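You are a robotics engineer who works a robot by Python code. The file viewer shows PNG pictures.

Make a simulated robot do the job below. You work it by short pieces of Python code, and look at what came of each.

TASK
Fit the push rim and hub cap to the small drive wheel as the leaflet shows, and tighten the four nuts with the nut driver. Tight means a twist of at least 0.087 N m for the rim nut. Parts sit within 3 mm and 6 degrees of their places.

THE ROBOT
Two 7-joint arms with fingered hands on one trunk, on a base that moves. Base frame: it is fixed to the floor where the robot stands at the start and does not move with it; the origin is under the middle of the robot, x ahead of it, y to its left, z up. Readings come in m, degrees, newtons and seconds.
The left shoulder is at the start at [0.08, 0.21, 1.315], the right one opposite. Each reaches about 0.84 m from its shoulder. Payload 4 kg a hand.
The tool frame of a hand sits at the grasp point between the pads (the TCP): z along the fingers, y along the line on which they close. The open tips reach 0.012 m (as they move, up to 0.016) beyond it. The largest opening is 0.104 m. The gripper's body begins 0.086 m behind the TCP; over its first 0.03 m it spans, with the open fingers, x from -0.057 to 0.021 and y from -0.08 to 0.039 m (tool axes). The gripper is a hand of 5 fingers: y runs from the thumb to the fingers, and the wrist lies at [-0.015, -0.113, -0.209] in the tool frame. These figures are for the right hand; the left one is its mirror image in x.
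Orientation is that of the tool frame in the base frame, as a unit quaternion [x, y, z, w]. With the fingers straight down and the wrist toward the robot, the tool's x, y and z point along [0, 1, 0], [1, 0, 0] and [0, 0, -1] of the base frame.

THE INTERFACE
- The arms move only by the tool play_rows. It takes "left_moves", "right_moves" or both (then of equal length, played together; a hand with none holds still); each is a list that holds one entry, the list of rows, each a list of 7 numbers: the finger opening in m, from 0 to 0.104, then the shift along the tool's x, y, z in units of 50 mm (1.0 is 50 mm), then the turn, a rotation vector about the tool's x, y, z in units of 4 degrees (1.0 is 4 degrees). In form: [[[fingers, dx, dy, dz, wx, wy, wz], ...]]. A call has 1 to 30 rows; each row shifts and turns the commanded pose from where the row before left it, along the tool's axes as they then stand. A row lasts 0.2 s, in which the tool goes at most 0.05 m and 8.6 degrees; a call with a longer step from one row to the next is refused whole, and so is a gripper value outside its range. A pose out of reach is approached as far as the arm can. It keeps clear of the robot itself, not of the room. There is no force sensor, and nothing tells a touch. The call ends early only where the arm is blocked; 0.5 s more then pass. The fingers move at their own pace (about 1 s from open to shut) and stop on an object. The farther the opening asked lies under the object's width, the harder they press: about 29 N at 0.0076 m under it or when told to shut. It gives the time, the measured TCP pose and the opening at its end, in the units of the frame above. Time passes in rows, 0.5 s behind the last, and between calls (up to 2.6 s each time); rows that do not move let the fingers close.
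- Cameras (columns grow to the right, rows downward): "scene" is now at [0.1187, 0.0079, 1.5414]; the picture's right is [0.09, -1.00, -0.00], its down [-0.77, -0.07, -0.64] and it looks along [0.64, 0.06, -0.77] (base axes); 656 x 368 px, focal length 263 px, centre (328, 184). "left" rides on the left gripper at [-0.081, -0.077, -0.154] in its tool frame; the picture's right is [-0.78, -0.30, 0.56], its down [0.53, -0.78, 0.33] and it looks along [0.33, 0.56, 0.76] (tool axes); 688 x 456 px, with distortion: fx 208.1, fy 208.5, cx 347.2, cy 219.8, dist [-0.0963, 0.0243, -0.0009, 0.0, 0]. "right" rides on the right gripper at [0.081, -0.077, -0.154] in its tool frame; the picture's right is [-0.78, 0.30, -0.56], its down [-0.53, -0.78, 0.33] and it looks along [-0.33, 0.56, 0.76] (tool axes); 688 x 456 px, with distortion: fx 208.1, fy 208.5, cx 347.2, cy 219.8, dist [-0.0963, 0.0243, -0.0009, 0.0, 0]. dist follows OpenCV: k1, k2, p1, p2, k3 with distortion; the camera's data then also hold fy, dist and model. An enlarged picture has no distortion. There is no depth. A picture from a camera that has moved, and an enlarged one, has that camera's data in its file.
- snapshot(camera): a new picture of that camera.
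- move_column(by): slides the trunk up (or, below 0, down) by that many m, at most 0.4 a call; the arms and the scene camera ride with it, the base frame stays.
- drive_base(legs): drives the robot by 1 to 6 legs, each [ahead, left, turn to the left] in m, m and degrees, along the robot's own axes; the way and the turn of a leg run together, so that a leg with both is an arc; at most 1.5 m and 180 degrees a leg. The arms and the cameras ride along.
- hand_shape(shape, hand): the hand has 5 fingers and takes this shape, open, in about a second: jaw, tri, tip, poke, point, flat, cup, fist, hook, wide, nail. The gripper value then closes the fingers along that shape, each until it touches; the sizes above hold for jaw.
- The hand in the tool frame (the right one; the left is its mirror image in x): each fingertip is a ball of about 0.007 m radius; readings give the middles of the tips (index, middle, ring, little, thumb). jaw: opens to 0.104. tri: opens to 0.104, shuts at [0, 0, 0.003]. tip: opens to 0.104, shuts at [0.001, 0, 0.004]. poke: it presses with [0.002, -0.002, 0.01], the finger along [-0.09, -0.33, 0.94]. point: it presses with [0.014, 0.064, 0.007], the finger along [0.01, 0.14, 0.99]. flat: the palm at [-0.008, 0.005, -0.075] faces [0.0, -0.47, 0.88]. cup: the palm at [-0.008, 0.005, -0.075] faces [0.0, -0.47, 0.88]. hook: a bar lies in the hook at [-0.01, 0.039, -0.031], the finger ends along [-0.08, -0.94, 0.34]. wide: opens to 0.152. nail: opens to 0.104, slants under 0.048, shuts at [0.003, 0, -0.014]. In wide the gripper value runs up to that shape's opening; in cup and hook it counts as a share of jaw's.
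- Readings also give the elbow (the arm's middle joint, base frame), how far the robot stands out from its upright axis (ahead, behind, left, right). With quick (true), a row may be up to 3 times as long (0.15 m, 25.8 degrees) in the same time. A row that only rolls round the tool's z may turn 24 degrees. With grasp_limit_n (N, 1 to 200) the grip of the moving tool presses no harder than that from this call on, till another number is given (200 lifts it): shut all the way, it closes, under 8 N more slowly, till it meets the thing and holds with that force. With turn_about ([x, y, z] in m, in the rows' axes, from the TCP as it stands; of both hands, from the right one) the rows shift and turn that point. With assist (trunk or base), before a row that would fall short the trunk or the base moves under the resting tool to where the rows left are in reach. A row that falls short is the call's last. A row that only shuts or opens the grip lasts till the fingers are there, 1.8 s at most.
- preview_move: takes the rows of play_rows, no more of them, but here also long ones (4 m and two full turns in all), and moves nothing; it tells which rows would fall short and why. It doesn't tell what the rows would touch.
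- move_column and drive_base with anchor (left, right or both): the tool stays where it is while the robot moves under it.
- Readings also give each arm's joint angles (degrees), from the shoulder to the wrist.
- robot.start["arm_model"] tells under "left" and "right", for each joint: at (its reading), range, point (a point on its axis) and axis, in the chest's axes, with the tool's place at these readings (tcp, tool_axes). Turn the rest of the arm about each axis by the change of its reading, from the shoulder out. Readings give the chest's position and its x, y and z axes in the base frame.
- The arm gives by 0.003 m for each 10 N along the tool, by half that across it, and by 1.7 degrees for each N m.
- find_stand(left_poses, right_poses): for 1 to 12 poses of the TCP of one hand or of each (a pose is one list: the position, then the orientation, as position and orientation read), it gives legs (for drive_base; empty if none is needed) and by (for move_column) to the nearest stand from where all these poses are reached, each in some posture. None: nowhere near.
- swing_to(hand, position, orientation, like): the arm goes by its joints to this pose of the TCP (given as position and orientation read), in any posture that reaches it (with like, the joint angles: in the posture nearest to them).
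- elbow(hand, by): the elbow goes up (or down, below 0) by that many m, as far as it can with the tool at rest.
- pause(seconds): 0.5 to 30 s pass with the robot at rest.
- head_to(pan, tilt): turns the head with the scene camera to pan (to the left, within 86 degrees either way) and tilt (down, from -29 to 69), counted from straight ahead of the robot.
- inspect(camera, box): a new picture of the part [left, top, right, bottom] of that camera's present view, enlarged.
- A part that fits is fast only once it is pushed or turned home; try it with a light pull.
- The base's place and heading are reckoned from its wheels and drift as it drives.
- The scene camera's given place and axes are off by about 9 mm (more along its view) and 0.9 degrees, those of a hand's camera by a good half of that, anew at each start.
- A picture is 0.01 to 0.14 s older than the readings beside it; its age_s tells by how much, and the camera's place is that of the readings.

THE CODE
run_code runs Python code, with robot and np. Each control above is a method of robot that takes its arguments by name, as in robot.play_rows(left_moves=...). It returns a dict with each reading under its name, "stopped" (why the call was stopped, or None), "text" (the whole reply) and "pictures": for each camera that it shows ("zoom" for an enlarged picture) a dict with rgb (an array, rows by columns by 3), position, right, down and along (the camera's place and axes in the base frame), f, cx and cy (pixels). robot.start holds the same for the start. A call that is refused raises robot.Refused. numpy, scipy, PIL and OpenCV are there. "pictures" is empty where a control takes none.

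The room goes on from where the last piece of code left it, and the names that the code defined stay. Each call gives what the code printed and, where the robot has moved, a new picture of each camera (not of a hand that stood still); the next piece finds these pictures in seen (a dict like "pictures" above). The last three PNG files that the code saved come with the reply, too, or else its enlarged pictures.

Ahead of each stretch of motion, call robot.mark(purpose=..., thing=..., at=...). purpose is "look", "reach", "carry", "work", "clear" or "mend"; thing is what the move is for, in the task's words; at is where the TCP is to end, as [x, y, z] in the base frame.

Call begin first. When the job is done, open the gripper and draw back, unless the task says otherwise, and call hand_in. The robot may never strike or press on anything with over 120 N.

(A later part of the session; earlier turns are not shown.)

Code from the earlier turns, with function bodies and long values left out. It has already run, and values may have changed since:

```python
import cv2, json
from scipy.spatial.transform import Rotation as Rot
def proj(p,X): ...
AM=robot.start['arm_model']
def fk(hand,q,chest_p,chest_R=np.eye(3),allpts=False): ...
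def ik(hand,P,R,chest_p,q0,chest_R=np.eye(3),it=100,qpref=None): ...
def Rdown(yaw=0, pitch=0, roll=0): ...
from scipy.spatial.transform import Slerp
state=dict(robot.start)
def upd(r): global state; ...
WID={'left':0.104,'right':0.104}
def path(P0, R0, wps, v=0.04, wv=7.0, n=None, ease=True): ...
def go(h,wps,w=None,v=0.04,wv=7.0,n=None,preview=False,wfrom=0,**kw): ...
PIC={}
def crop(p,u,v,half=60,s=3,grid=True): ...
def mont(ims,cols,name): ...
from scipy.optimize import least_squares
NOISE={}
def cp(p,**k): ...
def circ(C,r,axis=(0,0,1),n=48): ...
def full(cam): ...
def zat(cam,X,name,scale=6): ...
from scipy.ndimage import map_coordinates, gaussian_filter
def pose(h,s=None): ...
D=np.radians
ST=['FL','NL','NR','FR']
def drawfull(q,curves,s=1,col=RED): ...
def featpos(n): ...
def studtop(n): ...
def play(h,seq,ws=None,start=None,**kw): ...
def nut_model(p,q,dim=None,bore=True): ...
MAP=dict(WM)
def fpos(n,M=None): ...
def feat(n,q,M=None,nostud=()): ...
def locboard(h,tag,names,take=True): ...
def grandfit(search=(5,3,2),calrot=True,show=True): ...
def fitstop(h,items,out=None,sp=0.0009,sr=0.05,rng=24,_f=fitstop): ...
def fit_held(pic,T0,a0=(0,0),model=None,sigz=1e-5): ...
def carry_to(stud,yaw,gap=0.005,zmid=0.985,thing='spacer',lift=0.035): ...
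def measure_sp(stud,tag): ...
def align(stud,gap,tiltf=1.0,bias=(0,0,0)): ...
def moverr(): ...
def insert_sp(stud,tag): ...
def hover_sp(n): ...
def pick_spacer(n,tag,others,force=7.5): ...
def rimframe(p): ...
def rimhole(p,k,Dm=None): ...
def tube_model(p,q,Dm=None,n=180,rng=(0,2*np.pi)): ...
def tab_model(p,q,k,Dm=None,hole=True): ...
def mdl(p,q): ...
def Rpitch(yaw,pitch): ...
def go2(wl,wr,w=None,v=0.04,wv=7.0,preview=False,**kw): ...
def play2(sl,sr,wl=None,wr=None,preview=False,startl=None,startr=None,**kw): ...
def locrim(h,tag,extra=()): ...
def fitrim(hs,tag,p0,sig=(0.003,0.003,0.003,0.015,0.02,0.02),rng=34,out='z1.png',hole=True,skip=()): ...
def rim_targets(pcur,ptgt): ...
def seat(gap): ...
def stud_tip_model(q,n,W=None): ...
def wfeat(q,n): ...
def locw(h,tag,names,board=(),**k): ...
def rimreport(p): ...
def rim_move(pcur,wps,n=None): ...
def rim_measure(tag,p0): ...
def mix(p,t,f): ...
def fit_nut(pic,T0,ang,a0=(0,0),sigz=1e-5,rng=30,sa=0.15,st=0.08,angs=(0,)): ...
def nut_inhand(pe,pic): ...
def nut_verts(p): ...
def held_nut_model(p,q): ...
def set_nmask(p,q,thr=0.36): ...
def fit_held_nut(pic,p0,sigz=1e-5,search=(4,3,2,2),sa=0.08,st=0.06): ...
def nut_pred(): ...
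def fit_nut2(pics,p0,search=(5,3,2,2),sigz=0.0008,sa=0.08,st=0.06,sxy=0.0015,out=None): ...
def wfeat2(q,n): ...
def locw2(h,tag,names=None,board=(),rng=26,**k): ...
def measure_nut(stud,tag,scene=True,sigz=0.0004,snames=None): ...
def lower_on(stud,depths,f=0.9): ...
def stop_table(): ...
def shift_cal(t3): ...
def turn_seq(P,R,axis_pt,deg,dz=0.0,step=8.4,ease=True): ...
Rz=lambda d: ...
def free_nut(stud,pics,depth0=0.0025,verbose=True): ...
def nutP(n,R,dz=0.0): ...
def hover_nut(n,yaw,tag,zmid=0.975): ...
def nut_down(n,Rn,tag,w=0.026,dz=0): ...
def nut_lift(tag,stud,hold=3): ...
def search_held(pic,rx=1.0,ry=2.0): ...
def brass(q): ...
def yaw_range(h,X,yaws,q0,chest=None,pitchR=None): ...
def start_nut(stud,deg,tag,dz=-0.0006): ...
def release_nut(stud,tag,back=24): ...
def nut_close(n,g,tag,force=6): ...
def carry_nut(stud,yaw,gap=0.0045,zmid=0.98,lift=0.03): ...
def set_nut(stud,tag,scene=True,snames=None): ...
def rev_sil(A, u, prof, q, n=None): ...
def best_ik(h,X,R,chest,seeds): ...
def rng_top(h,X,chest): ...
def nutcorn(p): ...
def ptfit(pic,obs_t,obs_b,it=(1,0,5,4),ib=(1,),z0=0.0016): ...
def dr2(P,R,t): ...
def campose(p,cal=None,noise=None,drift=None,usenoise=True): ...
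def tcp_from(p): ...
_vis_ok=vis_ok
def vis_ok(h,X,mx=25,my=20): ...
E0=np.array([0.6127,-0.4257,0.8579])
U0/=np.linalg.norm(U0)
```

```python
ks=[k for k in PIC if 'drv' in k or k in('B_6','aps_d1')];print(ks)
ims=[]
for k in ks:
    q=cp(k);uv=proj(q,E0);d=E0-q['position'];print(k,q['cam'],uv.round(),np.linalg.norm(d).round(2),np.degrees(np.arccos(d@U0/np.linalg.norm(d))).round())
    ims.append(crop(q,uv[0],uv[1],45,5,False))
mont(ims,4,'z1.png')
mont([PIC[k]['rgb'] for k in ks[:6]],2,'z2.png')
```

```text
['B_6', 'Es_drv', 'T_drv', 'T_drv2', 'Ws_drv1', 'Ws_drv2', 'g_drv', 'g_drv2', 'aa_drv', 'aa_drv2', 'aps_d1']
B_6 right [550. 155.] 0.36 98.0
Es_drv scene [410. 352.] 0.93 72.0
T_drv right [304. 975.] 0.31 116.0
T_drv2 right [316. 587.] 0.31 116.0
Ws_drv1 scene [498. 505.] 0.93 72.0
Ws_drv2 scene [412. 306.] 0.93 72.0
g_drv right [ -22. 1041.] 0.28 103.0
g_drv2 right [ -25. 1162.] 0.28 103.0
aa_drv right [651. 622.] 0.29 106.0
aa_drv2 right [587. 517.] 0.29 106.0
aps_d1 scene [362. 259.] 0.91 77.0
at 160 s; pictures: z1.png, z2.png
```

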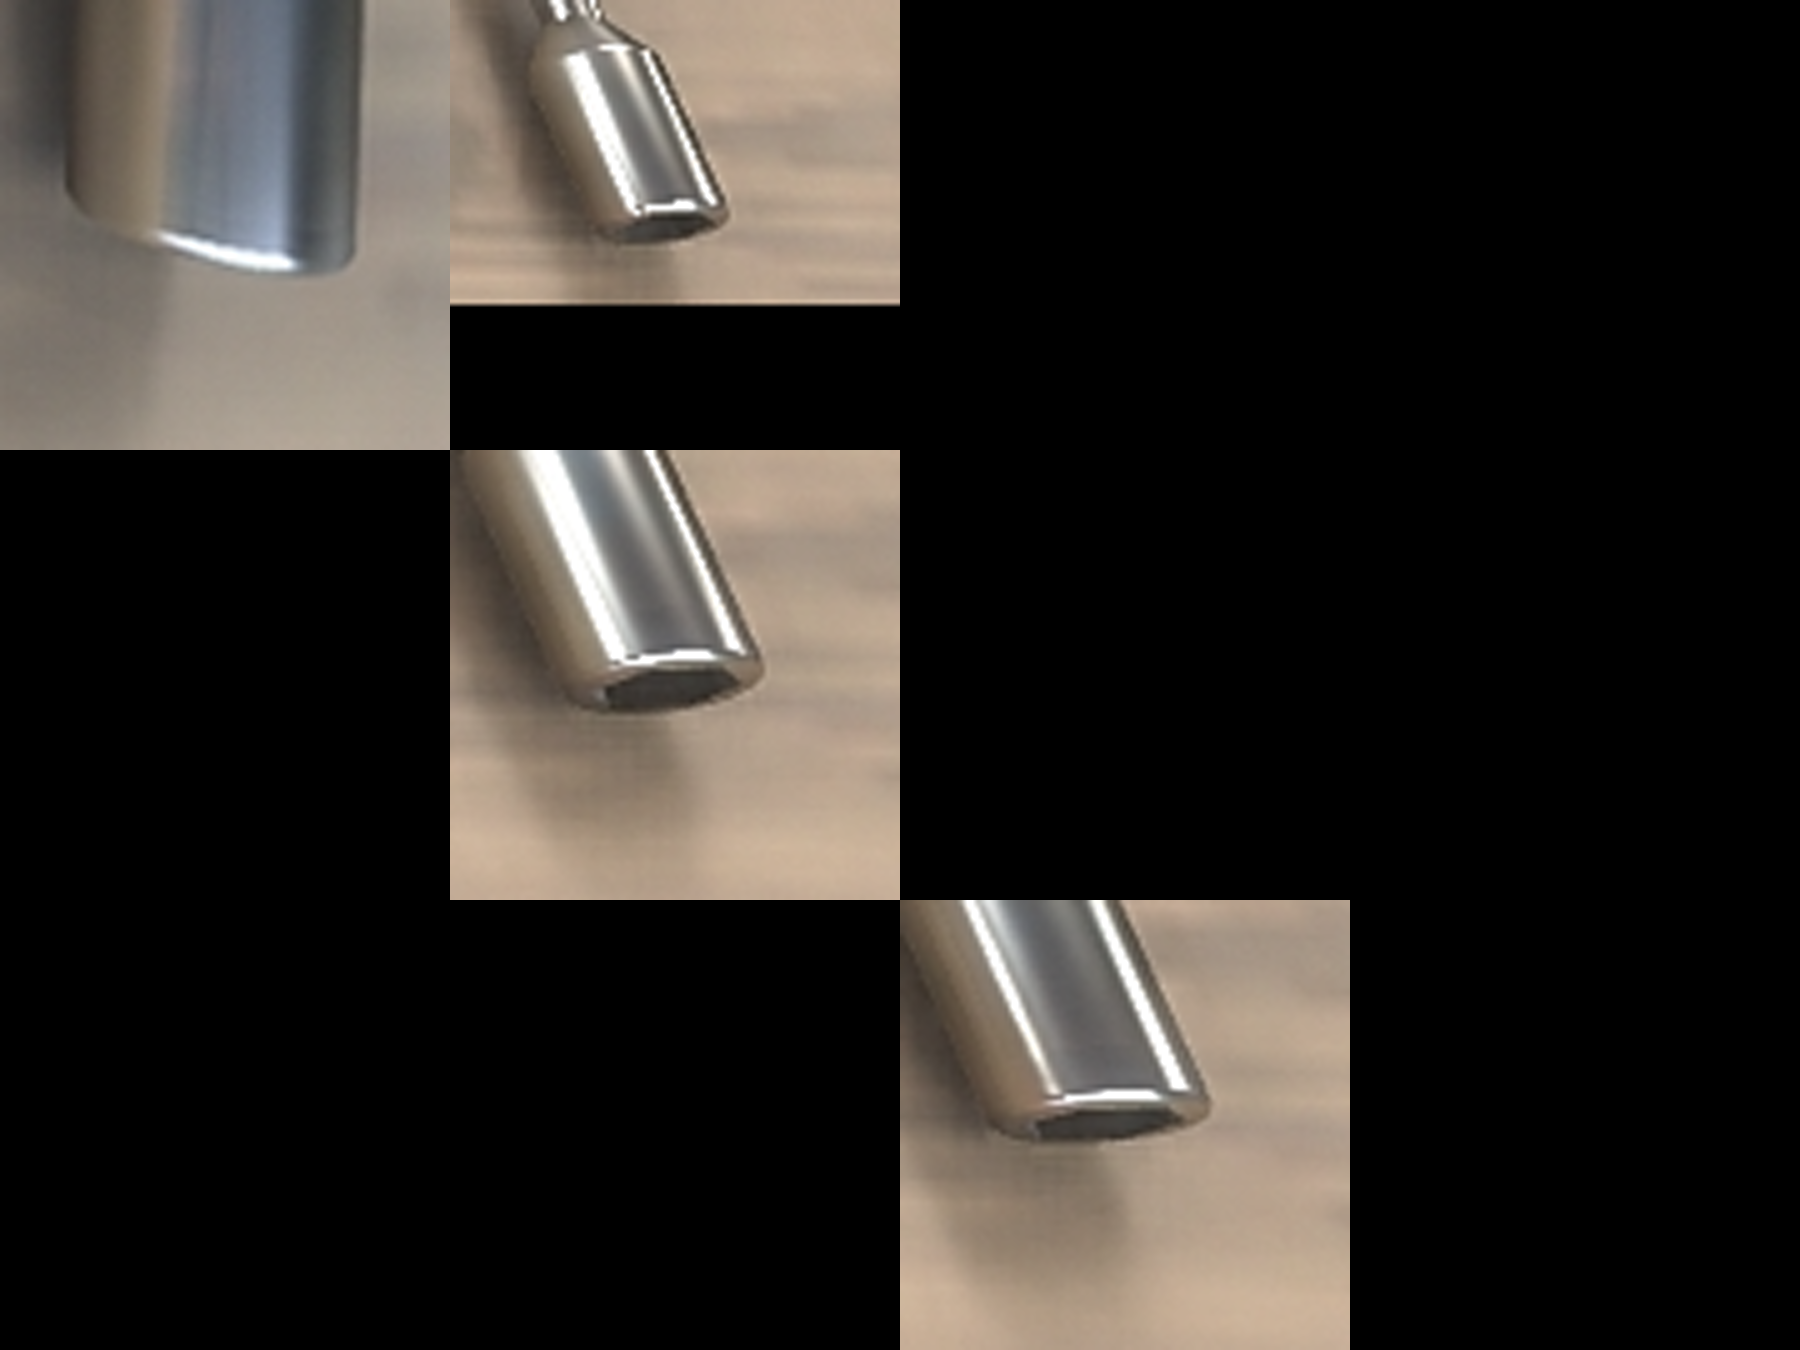

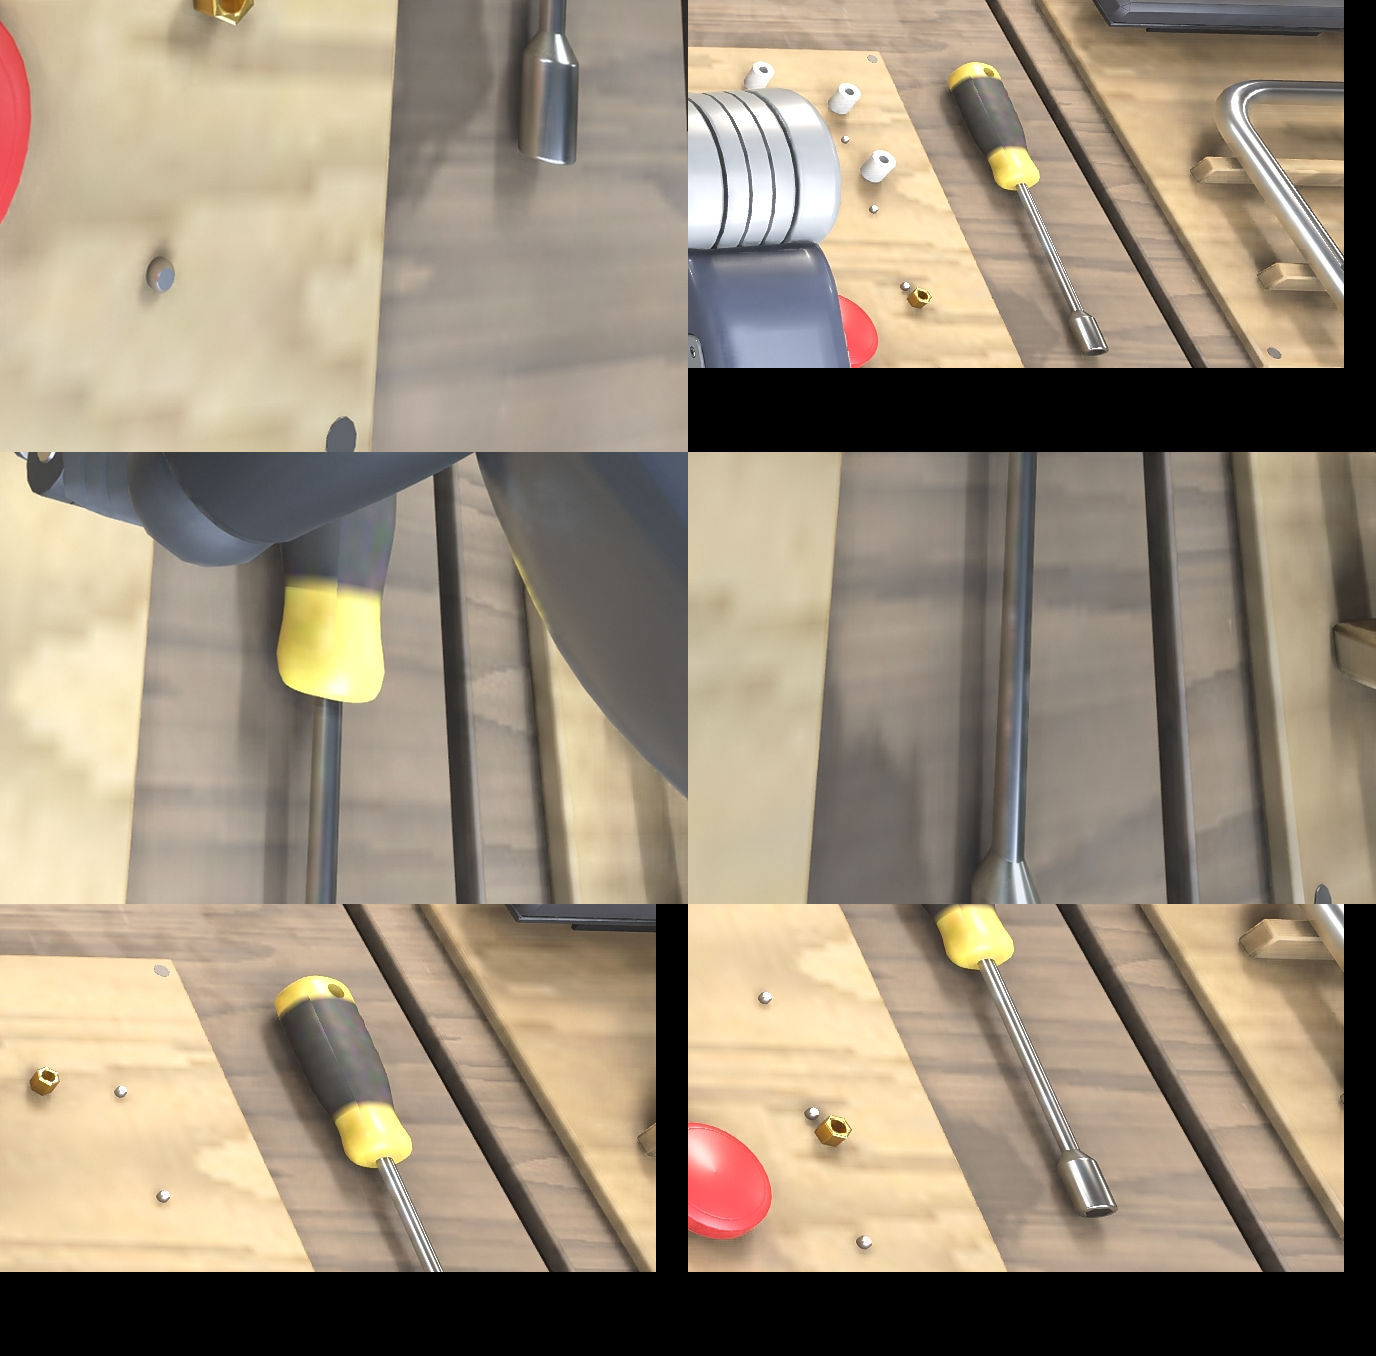

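```python
def rect(q,C,ex,ey,half=0.012,N=480,order=3):
    s=np.linspace(-half,half,N);A,B=np.meshgrid(s,-s);X=C+A[...,None]*ex+B[...,None]*ey;uv=proj(q,X)
    return np.clip(np.stack([map_coordinates(q['rgb'][:,:,c].astype(float),[uv[...,1],uv[...,0]],order=order,mode='nearest') for c in range(3)],-1),0,255).astype(np.uint8)
ex=np.cross(U0,[0,0,1.]);ex/=np.linalg.norm(ex);ey=np.cross(ex,U0)
print(ex,ey)
ims=[]
for k in ['Ws_drv2','aps_d1']:
    im=rect(cp(k),E0,ex,ey,0.016,640).copy();im=(255*(im/255.)**0.7).astype(np.uint8)
    for r in (0.005,0.0075):cv2.circle(im,(320,320),int(r/0.016*320),(255,0,0),1)
    ims.append(im)
mont(ims,2,'z1.png')
mont([crop(PIC['Ws_drv2'],412,306,24,14,False),crop(PIC['aps_d1'],360,256,24,14,False)],2,'z2.png')
```

```text
[ 0.0269 -0.9996  0.    ] [-0.0262 -0.0007  0.9997]
at 160 s; pictures: z1.png, z2.png
```

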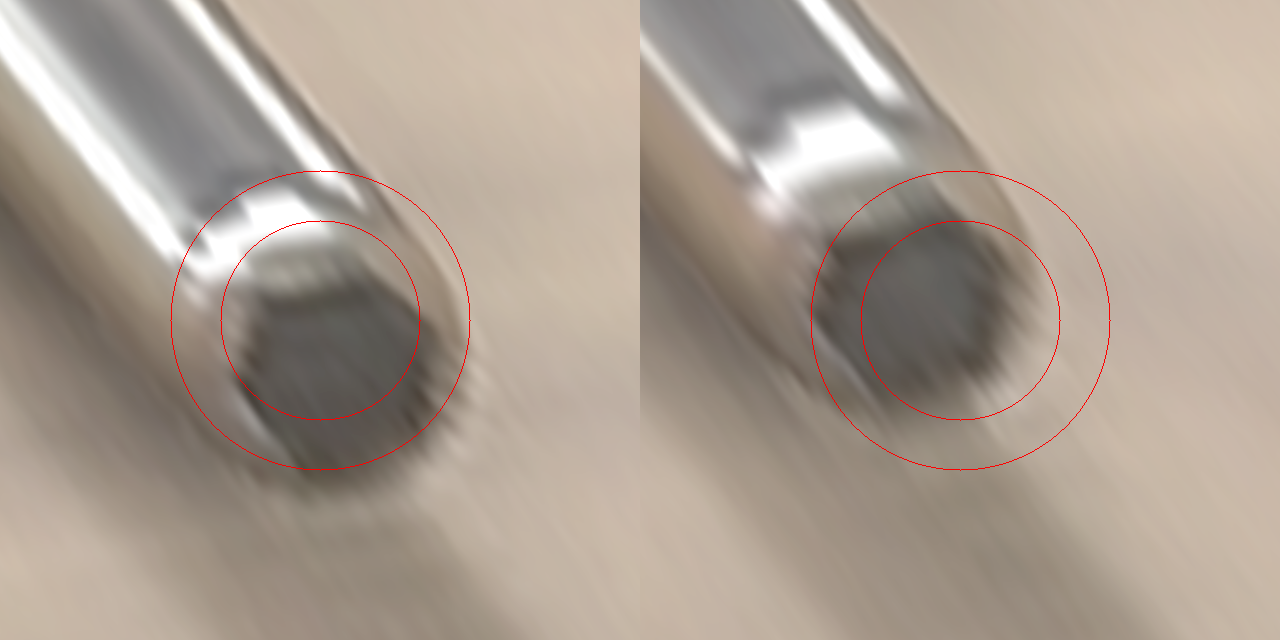

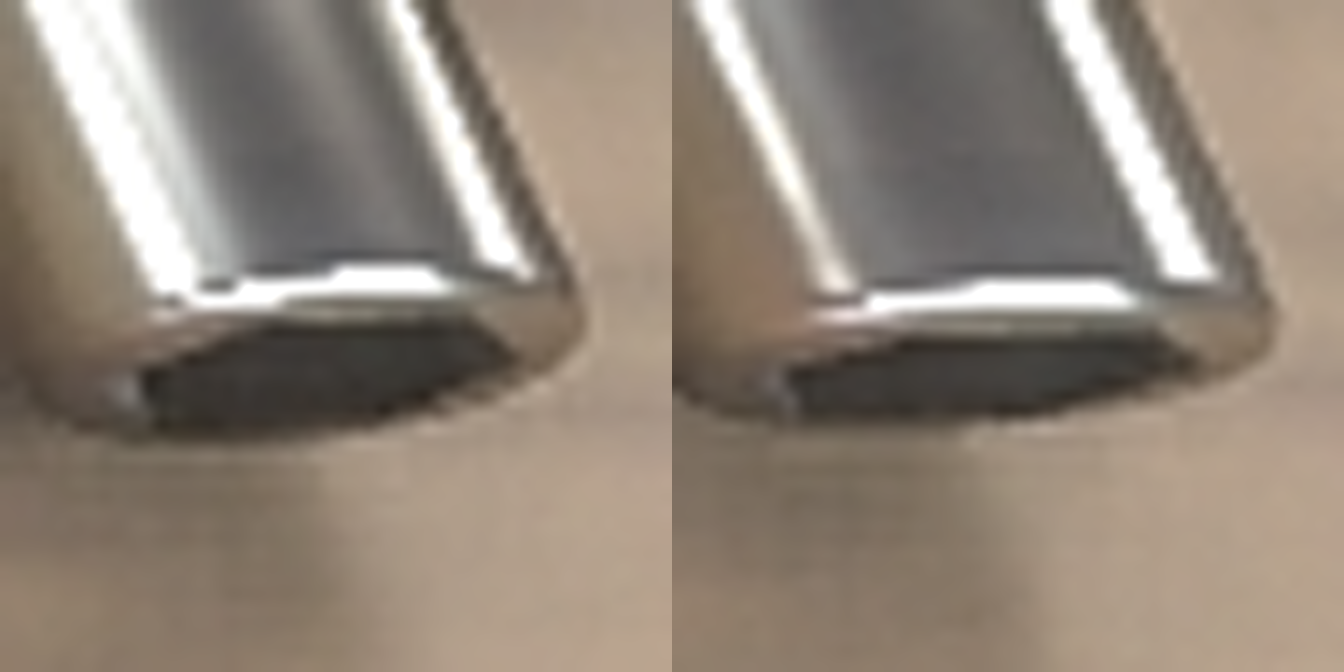

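```python
def Rside(psi,up=0):
    d=np.array([np.cos(D(psi)),np.sin(D(psi)),0]);x=np.array([0,0,1.]);return np.stack([x,np.cross(d,x),d],1)
print(state['chest position'],state['trunk travel left (down, up)'],state['right_joint angles'])
chU=np.array(state['chest position'])+[0,0,0.15]
seedsR=[[7,38,45,58,-55,-62,53],[0,20,0,90,0,0,0],[30,20,-30,90,-90,30,0],[30,20,0,90,90,30,0],[0,0,30,100,-90,-30,90],[20,10,30,100,-30,-30,130]]
for n in ('NR','FR'):
    for psi in (20,40,60,80,100):
        X=studtop(n)+[0,0,0.175]
        b=best_ik('right',X,Rside(psi),chU,seedsR)
        if b is None:print(n,psi,None);continue
        p,r,pts,axs=fk('right',b[1],chU,allpts=True);print(n,psi,b[1].round(),'elbow',pts[3].round(2),'wrist',pts[5].round(2))
for n in ST:print(n,rng_top('left',studtop(n)+[0,0,0.21],chU),rng_top('left',studtop(n)+[0,0,0.195],chU))
print({k:round(v,4) for k,v in MAP.items() if k[0]=='b'})
```

```text
[0.2776, 0.1205, 1.3152] [-0.69, 0.15] [-48.2, 48.9, 18.1, 54.1, -40.3, -72.2, 44.4]
NR 20 [  25.  -42.  -26.   90. -163.  -43. -120.] elbow [ 0.16 -0.01  1.25] wrist [0.41 0.02 1.09]
NR 40 [  1. -38.  -6.  94.   1.  34.  85.] elbow [ 0.15 -0.09  1.24] wrist [ 0.41 -0.06  1.09]
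NR 60 [-34. -38.  19.  92.  -7.  35. 107.] elbow [ 0.19 -0.2   1.24] wrist [ 0.44 -0.14  1.09]
NR 80 [-77. -48.  36.  85.  10.  44. 109.] elbow [ 0.29 -0.31  1.28] wrist [ 0.5  -0.2   1.09]
NR 100 [-105.  -58.   38.   73.   19.   59.  114.] elbow [ 0.41 -0.35  1.32] wrist [ 0.57 -0.24  1.09]
FR 20 [-68.  12.  57.  64.  52.  37.  33.] elbow [ 0.36 -0.04  1.17] wrist [0.64 0.03 1.09]
FR 40 [105. -22. -83.  68. -61.  28. 124.] elbow [0.37 0.03 1.19] wrist [ 0.64 -0.05  1.09]
FR 60 [-31.  12.  48.  62. 104. -41. -30.] elbow [ 0.39 -0.05  1.17] wrist [ 0.67 -0.12  1.09]
FR 80 [ -8.  26.  44.  46.  79. -70. -25.] elbow [ 0.47 -0.06  1.19] wrist [ 0.73 -0.19  1.09]
FR 100 [ 20.  49. -50.   6. 144. -80. -38.] elbow [ 0.55 -0.18  1.26] wrist [ 0.8  -0.23  1.09]
FL (110, -120) (110, -110)
NL (30, -80) (30, -80)
NR (20, -160) (20, -170)
FR (40, -90) (30, -80)
{'bFLx': 0.8394, 'bFLy': -0.1681, 'bNLx': 0.5497, 'bNLy': -0.1855, 'bNRx': 0.5604, 'bNRy': -0.3654, 'bFRx': np.float64(0.8504), 'bFRy': np.float64(-0.3481)}
at 160 s; pictures: none, as the robot has not moved
```

```python
def track(h,seq,q0,chest,verbose=False):
    q=np.array(q0,float);Q=[q];bad=0
    for P,R in seq:
        q,e,a=ik(h,P,R,chest,q,it=80);Q.append(q)
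        if e>0.001 or a>0.5:bad+=1
    Q=np.array(Q);rg=np.array(AM[h]['range']);mar=np.minimum(Q-rg[:,0],rg[:,1]-Q).min(0)
    return Q,bad,np.abs(np.diff(Q,axis=0)).max(0),mar
ch0=np.array(state['chest position']);Pc,Rc=pose('right')
G=E0+0.15*U0+[0,0,0.003];RG=Rdown(-88.5)
seq=path(Pc,Rc,[(np.array([0.80,-0.1,1.0]),Rdown(-45)),(G+[0,0,0.06],RG),(G,RG)])
Q,bad,dq,mar=track('right',seq,state['right_joint angles'],ch0);print(Q[-1].round(),bad,dq.round(),mar.round());qg=Q[-1]
for X,psi in [((0.645,-0.014),60),((0.645,-0.014),80),((0.874,0),20),((0.874,0),40),((0.874,0),60),((0.874,0),80),((0.76,-0.05),30),((0.76,-0.05),50),((0.76,-0.05),70)]:
    T=np.r_[X,1.11]
    seq=path(G+[0,0,0.18],RG,[(T,Rside(psi))])
    Q,bad,dq,mar=track('right',seq,qg,chU);print(X,psi,len(seq),Q[-1].round(),'bad',bad,'dq',dq.round(),'mar',mar.round())
```

```text
[  7.  39.  45.  57. -55. -62.  53.] 0 [6. 4. 2. 8. 3. 4. 6.] [ 59.  75. 102.  51. 109.  25. 119.]
(0.645, -0.014) 60 16 [-78. -49.  20.  93.  58.  49.  64.] bad 0 dq [28. 15.  6. 11. 16. 31. 12.] mar [ 29.  10.  88.  38.  84.  45. 108.]
(0.645, -0.014) 80 18 [-13. -22.  30.  86. 113. -65. -25.] bad 0 dq [ 4.  8.  4. 10. 12.  5.  8.] mar [ 86.  42.  85.  44.  51.  40. 119.]
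(0.874, 0) 20 15 [ 30.  12. -67.  69. -90. -51. 171.] bad 3 dq [62.  6. 75. 10. 17. 11. 19.] mar [56. 64. 80. 53. 72. 49.  1.]
(0.874, 0) 40 15 [-19.   3.  12.  69.  15.  18.  75.] bad 0 dq [20.  5. 22. 10. 61. 12. 60.] mar [ 66.  62.  93.  53. 109.  49.  61.]
(0.874, 0) 60 16 [-33.  12.  51.  64. 102. -41. -28.] bad 0 dq [ 5.  4.  3.  9. 16.  6. 16.] mar [ 74.  70.  90.  55.  62.  48. 119.]
(0.874, 0) 80 18 [-15.  30.  61.  47.  68. -75. -25.] bad 0 dq [3. 3. 2. 8. 8. 4. 7.] mar [ 88.  85.  86.  45.  96.  40. 119.]
(0.76, -0.05) 30 15 [ 80. -38. -37.  87. -71.  41. 127.] bad 0 dq [52. 13. 27. 10. 30. 30. 21.] mar [27. 28. 92. 43. 82. 49. 20.]
(0.76, -0.05) 50 16 [-81. -37.  42.  85.  59.  35.  64.] bad 0 dq [17.  8.  4. 10. 12. 17.  8.] mar [ 26.  28.  90.  46. 100.  48. 108.]
(0.76, -0.05) 70 17 [-26.  -5.  49.  75. 105. -58. -21.] bad 0 dq [ 4.  5.  3. 10. 11.  4.  9.] mar [ 81.  58.  85.  51.  59.  45. 119.]
at 160 s; pictures: none, as the robot has not moved
```

```python
robot.mark(purpose='reach',thing='nut driver',at=G.tolist())
P0_,R0_=pose('right');nz0=NOISE.get(('right',state['t']))
r=upd(robot.hand_shape(shape='tri',hand='right'));WID['right']=0.104
print(state['right_width'],state['right_fingertips'],(pose('right')[0]-P0_)*1000)
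wps=[(np.array([0.83,0.05,1.0]),Rdown(-28)),(np.array([0.775,-0.33,0.97]),Rdown(-76)),(G+[0,0,0.04],RG)]
r=go('right',wps,w=0.05,v=0.046,wv=8,preview=True)
if 'every row is in reach' in r['text']:go('right',wps,w=0.05,v=0.046,wv=8,grasp_limit_n=20)
```

```text
0.095 [[0.0082, 0.0566, 0.0028], [-0.0082, 0.0552, 0.0035], [-0.0246, -0.0074, -0.0557], [-0.0366, -0.0081, -0.0629], [0.0003, -0.0591, 0.0025]] [ 0.2849 -0.4713  0.2843]
every row is in reach
right fingertips at the last pose, as now bent (base frame): [[0.774, -0.479, 0.898], [0.757, -0.478, 0.897], [0.739, -0.414, 0.957], [0.728, -0.414, 0.963], [0.762, -0.36, 0.899]]
right at [ 0.7642 -0.4208  0.9016] err mm [ 1.653   0.8672 -3.2186] deg [0.46 0.25 0.33] w 0.0498 rows 16 t 165.1
at 165 s; pictures: scene, right
```

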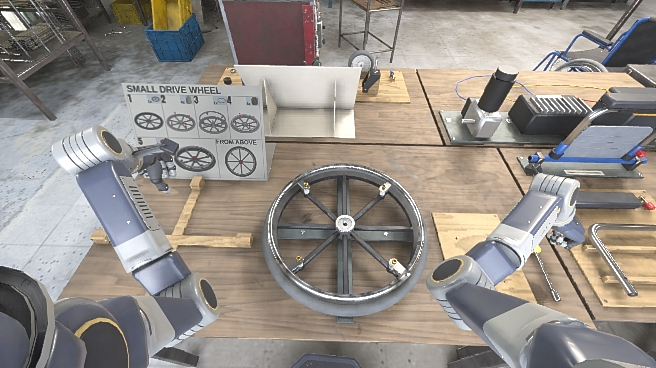

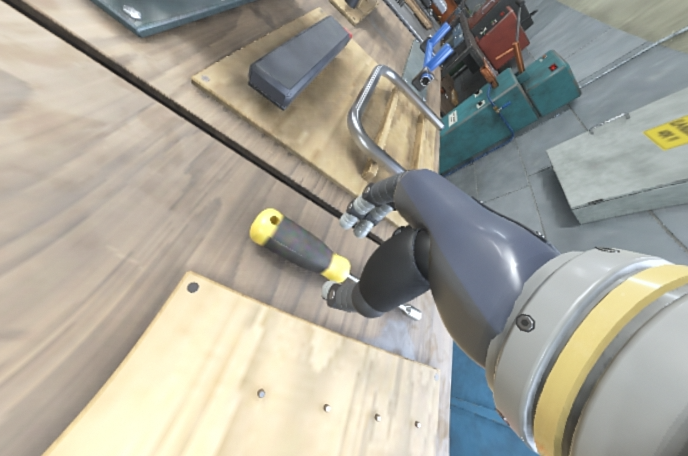

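```python
i1=locboard('right','aq',[m for m in ['bFL','bNL','bNR','bFR'] if vis_ok('right',fpos(m))])
zat('right',E0+0.18*U0,'aq_h',4.5);zat('right',E0+0.01*U0,'aq_s');zat('right',E0+0.21*U0,'aq_t');zat('right',E0+0.14*U0,'aq_n')
i2=locw2('scene','aq',['hub']+ST)
ims=[]
for n in ST:
    p,im=free_nut(n,['aqs_'+n],0.003);ims+=im
PROF=[((0.001,0.0075),(0.019,0.0075),6),((0.03,0.0035),(0.12,0.0035),16),((0.131,0.0145),(0.138,0.0145),3),((0.146,0.0125),(0.154,0.0125),3),((0.19,0.0165),(0.21,0.0165),5)]
o=[drawfull(cp(k),rev_sil(E0,U0,PROF,cp(k))+[circ(E0+0.227*U0,0.012,U0,24),circ(E0,0.0075,U0,16)]) for k in('aq_h','aq_s','aq_t','aq_n')]
mont(o,2,'z2.png');mont(i1+i2,7,'z1.png');mont(ims,4,'z3.png')
P,R=pose('right');print(P,(P-G)*1000)
```

```text
edgefit n 48 / 48 mad px 0.37
stop ('right', 165.1) corr mm [-0.53  0.05  0.13] deg [ 0.     0.002 -0.005] sd [0.18 0.17 0.25] [('aq_bNR', [-1.0, -2.0], 9.5), ('aq_bFR', [-4.0, -3.0], 14.0)]
edgefit n 456 / 686 mad px 0.26
stop ('scene', 165.1) corr mm [-0.75  0.04  0.33] deg [-0.     0.013 -0.053] sd [0.36 0.47 0.41] [('aqs_hub', [-1.0, 0.0], 13.8), ('aqs_FL', [-1.0, -1.0], 12.0), ('aqs_NL', [0.0, -2.0], 8.2), ('aqs_NR', [-1.0, -3.0], 10.9), ('aqs_FR', [-2.0, -1.0], 11.8)]
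FL depth mm 2.57 ang 7.1 off [-0.01  0.03] tilt [-0. -0.] score 12.8
NL depth mm 2.1 ang 50.0 off [-0.02  0.05] tilt [ 0. -0.] score 9.8
NR depth mm 2.88 ang 4.2 off [0.01 0.05] tilt [ 0. -0.] score 12.1
FR depth mm 2.68 ang 43.2 off [0.   0.01] tilt [-0.  0.] score 12.6
[ 0.7637 -0.4207  0.9017] [ 1.1136  0.9222 36.9106]
at 165 s; pictures: z2.png, z1.png, z3.png
```

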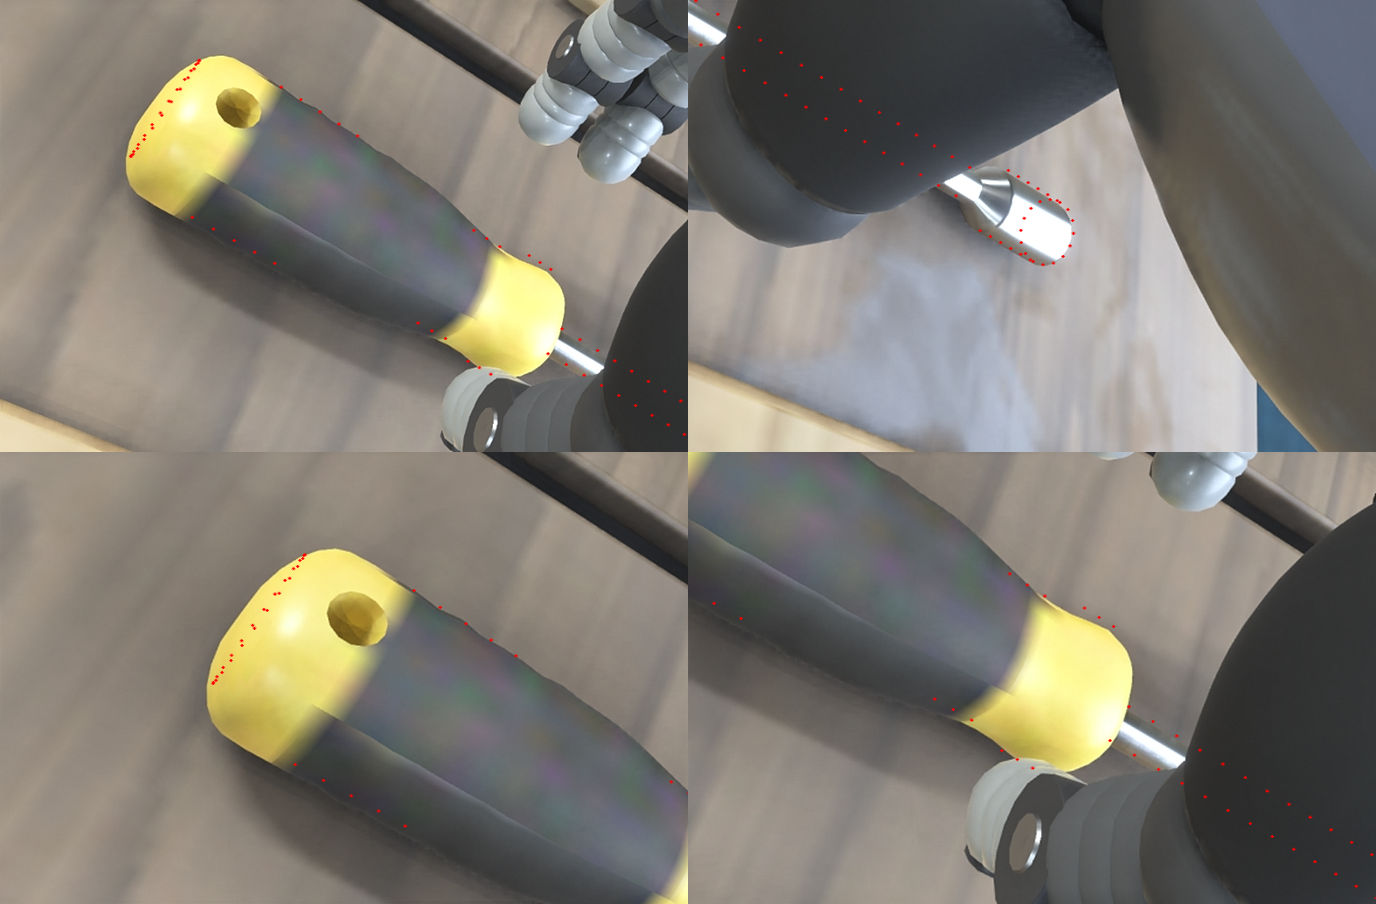

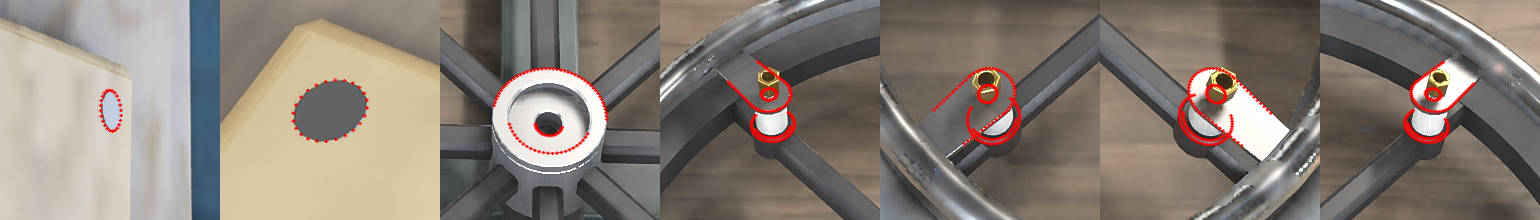

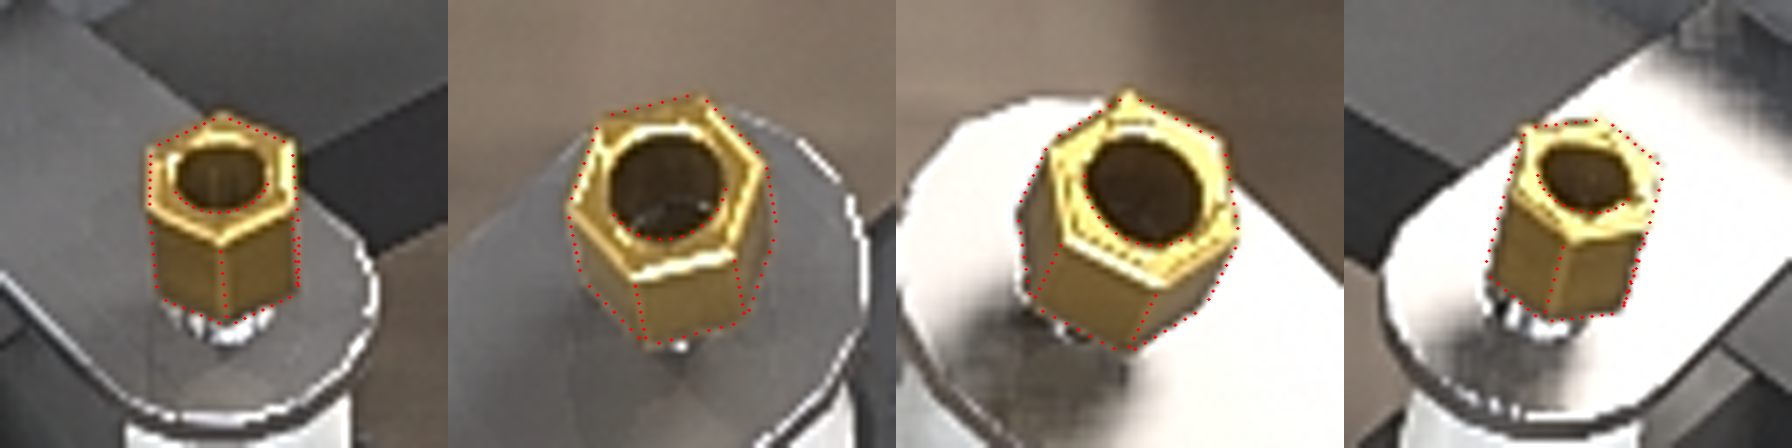

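```python
G=E0+0.150*U0+[0,0.0004,0.0035];RG=Rdown(-88.5)@Rot.from_euler('y',0,degrees=True).as_matrix()
P,R=pose('right')
seq=path(P,R,[(G+[0,0,0.012],RG),(G,RG)],n=3)
play('right',seq+[(G,RG)]*3,ws=[0.044,0.042,0.042,0.042,0.0,0.0],grasp_limit_n=20)
print(state['right_width'],state['right_fingertips'],state['t'])
i1=locboard('right','ar',[m for m in ['bFL','bNL','bNR','bFR'] if vis_ok('right',fpos(m))])
P,R=pose('right');print((P-G)*1000)
zat('right',E0+0.18*U0,'ar_h',4);zat('right',E0+0.01*U0,'ar_s')
o=[drawfull(cp(k),rev_sil(E0,U0,PROF,cp(k))+[circ(E0+0.227*U0,0.012,U0,24),circ(E0,0.0075,U0,16)]) for k in('ar_h','ar_s')]
mont(o,2,'z2.png')
```

```text
0.0185 [[0.0086, 0.0174, 0.004], [-0.0079, 0.0164, 0.0037], [-0.0253, -0.0068, -0.0583], [-0.0361, -0.0078, -0.0634], [0.0005, -0.0189, 0.0024]] 167.3
edgefit n 48 / 48 mad px 0.51
stop ('right', 167.3) corr mm [-0.   -0.32  0.02] deg [-0.002 -0.009 -0.018] sd [0.16 0.14 0.24] [('ar_bNR', [0.0, -1.0], 9.8), ('ar_bFR', [-3.0, 4.0], 14.0)]
[ 1.1383  0.1732 -1.1083]
at 167 s; pictures: scene, right, z2.png
```

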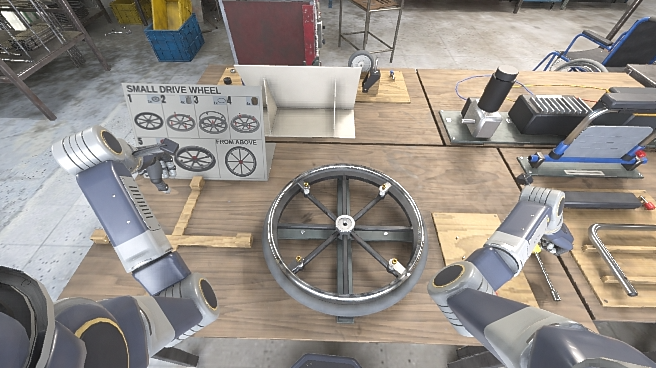

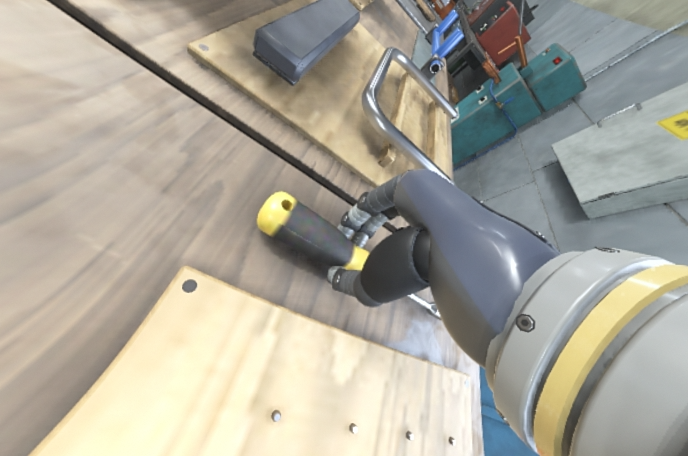

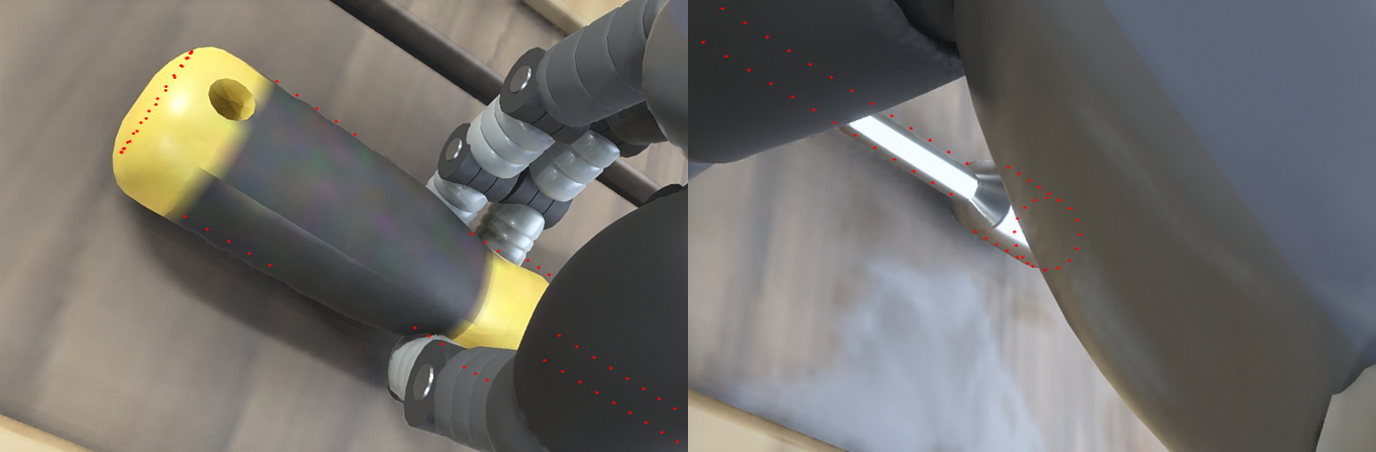

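```python
PG0,RG0=pose('right')
DH={'E':RG0.T@(E0-PG0),'u':RG0.T@U0};print(DH)
robot.mark(purpose='carry',thing='nut driver',at=(studtop('FR')+[0,0,0.175]).tolist())
r=upd(robot.move_column(by=0.149));print(state['t'],state['chest position'],state['right_width'],state['right_fingertips'],state['right_joint angles'])
P,R=pose('right');E=P+R@DH['E'];u=R@DH['u'];print(P)
zat('right',E+0.18*u,'as_h',4);zat('right',E+0.01*u,'as_s')
o=[drawfull(cp(k),rev_sil(E,u,PROF,cp(k))+[circ(E+0.227*u,0.012,u,24),circ(E,0.0075,u,16)]) for k in('as_h','as_s')]
mont(o,2,'z2.png')
```

```text
{'E': array([-0.1511,  0.0012,  0.0058]), 'u': array([ 0.9997, -0.0041, -0.0227])}
169.7 [0.278, 0.1175, 1.4636] 0.0176 [[0.0103, 0.0155, 0.0038], [-0.0093, 0.0155, 0.0036], [-0.0247, -0.0035, -0.0665], [-0.0369, -0.0063, -0.0705], [0.0005, -0.0189, 0.0024]] [6.0, 37.9, 45.5, 58.6, -54.6, -62.5, 53.1]
[ 0.7637 -0.4208  1.0143]
at 170 s; pictures: scene, right, left, z2.png
```

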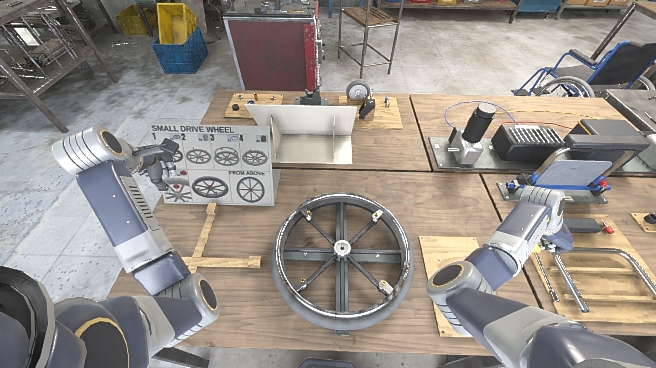

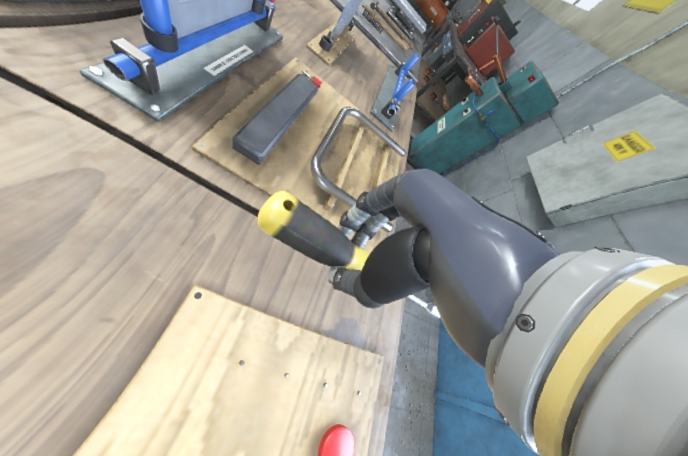

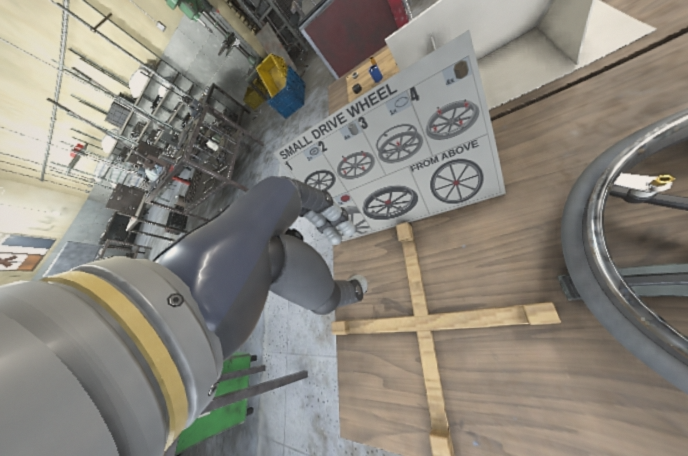

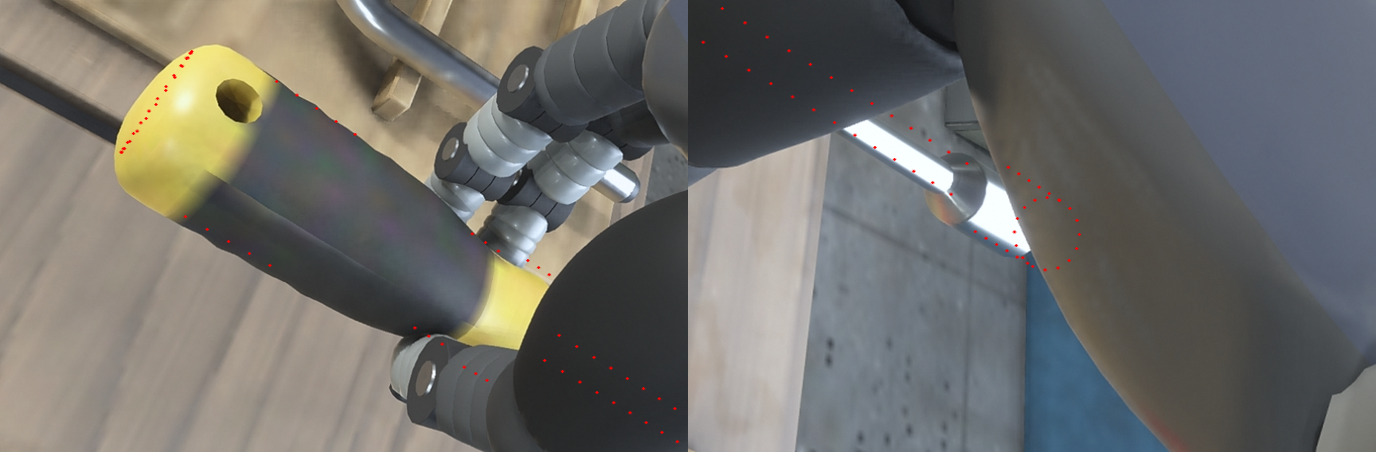

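```python
def axis_from(p,u0):
    a=np.array(u0);e1=np.cross(a,[0,0,1.] if abs(a[2])<0.9 else [0,1.,0]);e1/=np.linalg.norm(e1);e2=np.cross(a,e1);return e1,e2
# rough in-hand refit from the cone of the socket (picture as_s) keeping the grip point
q=cp('as_s');P,R=pose('right');Gp=E+0.15*u
def rr(x):
    uu=R@Rot.from_rotvec([0,x[0],x[1]]).as_matrix()@DH['u'];c=Gp-(0.15-0.02)*uu
    return proj(q,c)-np.array([955-688+2,190])
q0=cp('ar_s');print(proj(q0,E0+0.02*U0))
s=least_squares(rr,[0,0]);print(np.degrees(s.x))
un=Rot.from_rotvec([0,s.x[0],s.x[1]]).as_matrix()@DH['u'];DH['E']=DH['E']+0.15*DH['u']-0.15*un;DH['u']=un;print(DH)
def upright_tool(R,u):
    a=R@u;c=np.cross(a,[0,0,1.]);return Rot.from_rotvec(c/np.linalg.norm(c)*np.arcsin(np.linalg.norm(c))).as_matrix()@R
RH=upright_tool(Rside(75),DH['u']);EH=np.r_[studtop('FR')[:2],0.963];PH=EH-RH@DH['E']
PL=EH+[0,0,0.2295+0.028];RL=Rdown(-15)
Pl,Rl=pose('left');print(Pl,state['left_width'])
mid=Slerp([0,1],Rot.from_matrix([R,RH]))(0.55).as_matrix()
wr=[(np.array([0.83,-0.19,1.095]),mid),(PH,RH)]
wl=[(np.array([0.80,0.30,1.235]),Rdown(3)),(PL,RL)]
n=max(len(path(P,R,wr,0.04,7.5)),len(path(Pl,Rl,wl,0.04,7.5)));sr=path(P,R,wr,0.04,7.5,n=n);sl=path(Pl,Rl,wl,0.04,7.5,n=n)
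for (a,A),(b,B) in list(zip(sr,sl))[::2]:print((a+A@DH['E']).round(3),(a+A@(DH['E']+0.23*DH['u'])).round(3),b.round(3))
r=play2(sl,sr,[0.052]*n,[0.0]*n,preview=True)
```

```text
[300.4983 196.9774]
[ 3.3104 -0.5747]
{'E': array([-0.1507,  0.0027,  0.0144]), 'u': array([ 0.9967, -0.0141, -0.0804])}
[0.7664 0.5559 1.1784] 0.0394
[ 0.619 -0.416  1.   ] [ 0.847 -0.4    1.03 ] [0.768 0.535 1.185]
[ 0.645 -0.375  0.998] [ 0.86  -0.335  1.069] [0.776 0.46  1.209]
[ 0.677 -0.328  0.994] [ 0.87  -0.272  1.105] [0.786 0.385 1.227]
[ 0.712 -0.276  0.986] [ 0.875 -0.213  1.135] [0.798 0.31  1.235]
[ 0.751 -0.218  0.976] [ 0.878 -0.156  1.158] [0.812 0.235 1.235]
[ 0.791 -0.153  0.968] [ 0.878 -0.103  1.175] [0.829 0.16  1.234]
[ 0.831 -0.084  0.964] [ 0.876 -0.053  1.187] [0.849 0.084 1.23 ]
[ 0.866 -0.017  0.963] [ 0.875 -0.011  1.193] [0.869 0.017 1.223]
every row is in reach
left fingertips at the last pose, as now bent (base frame): [[0.894, -0.013, 1.218], [0.898, 0.004, 1.218], [0.87, 0.028, 1.278], [0.871, 0.039, 1.284], [0.844, 0.009, 1.219]]
right fingertips at the last pose, as now bent (base frame): [[0.889, -0.001, 1.122], [0.888, -0.002, 1.103], [0.85, -0.066, 1.094], [0.847, -0.071, 1.082], [0.854, 0.006, 1.113]]
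at 170 s; pictures: scene
```

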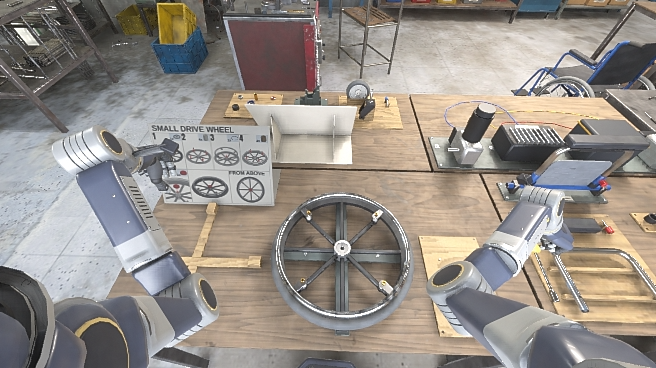

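```python
robot.mark(purpose='carry',thing='nut driver',at=PH.tolist())
r=play2(sl,sr,[0.052]*n,[0.0]*n)
print(state['right_joint angles'],state['left_joint angles'])
```

```text
left [0.8744 0.001  1.2226] err [0.2 1.3 2.1] [ 0.15 -0.03  0.03] w 0.0506
right [ 0.8731 -0.0026  1.1135] err [ 0.1 -0.3 -0.9] [-0.03  0.51 -0.11] w 0.0176
t 174.1 rows 16
[-22.0, 22.6, 56.8, 60.2, 73.1, -64.5, -17.6] [-28.5, 56.3, -12.6, 61.0, -3.7, -82.1, 23.1]
at 174 s; pictures: scene, right, left
```

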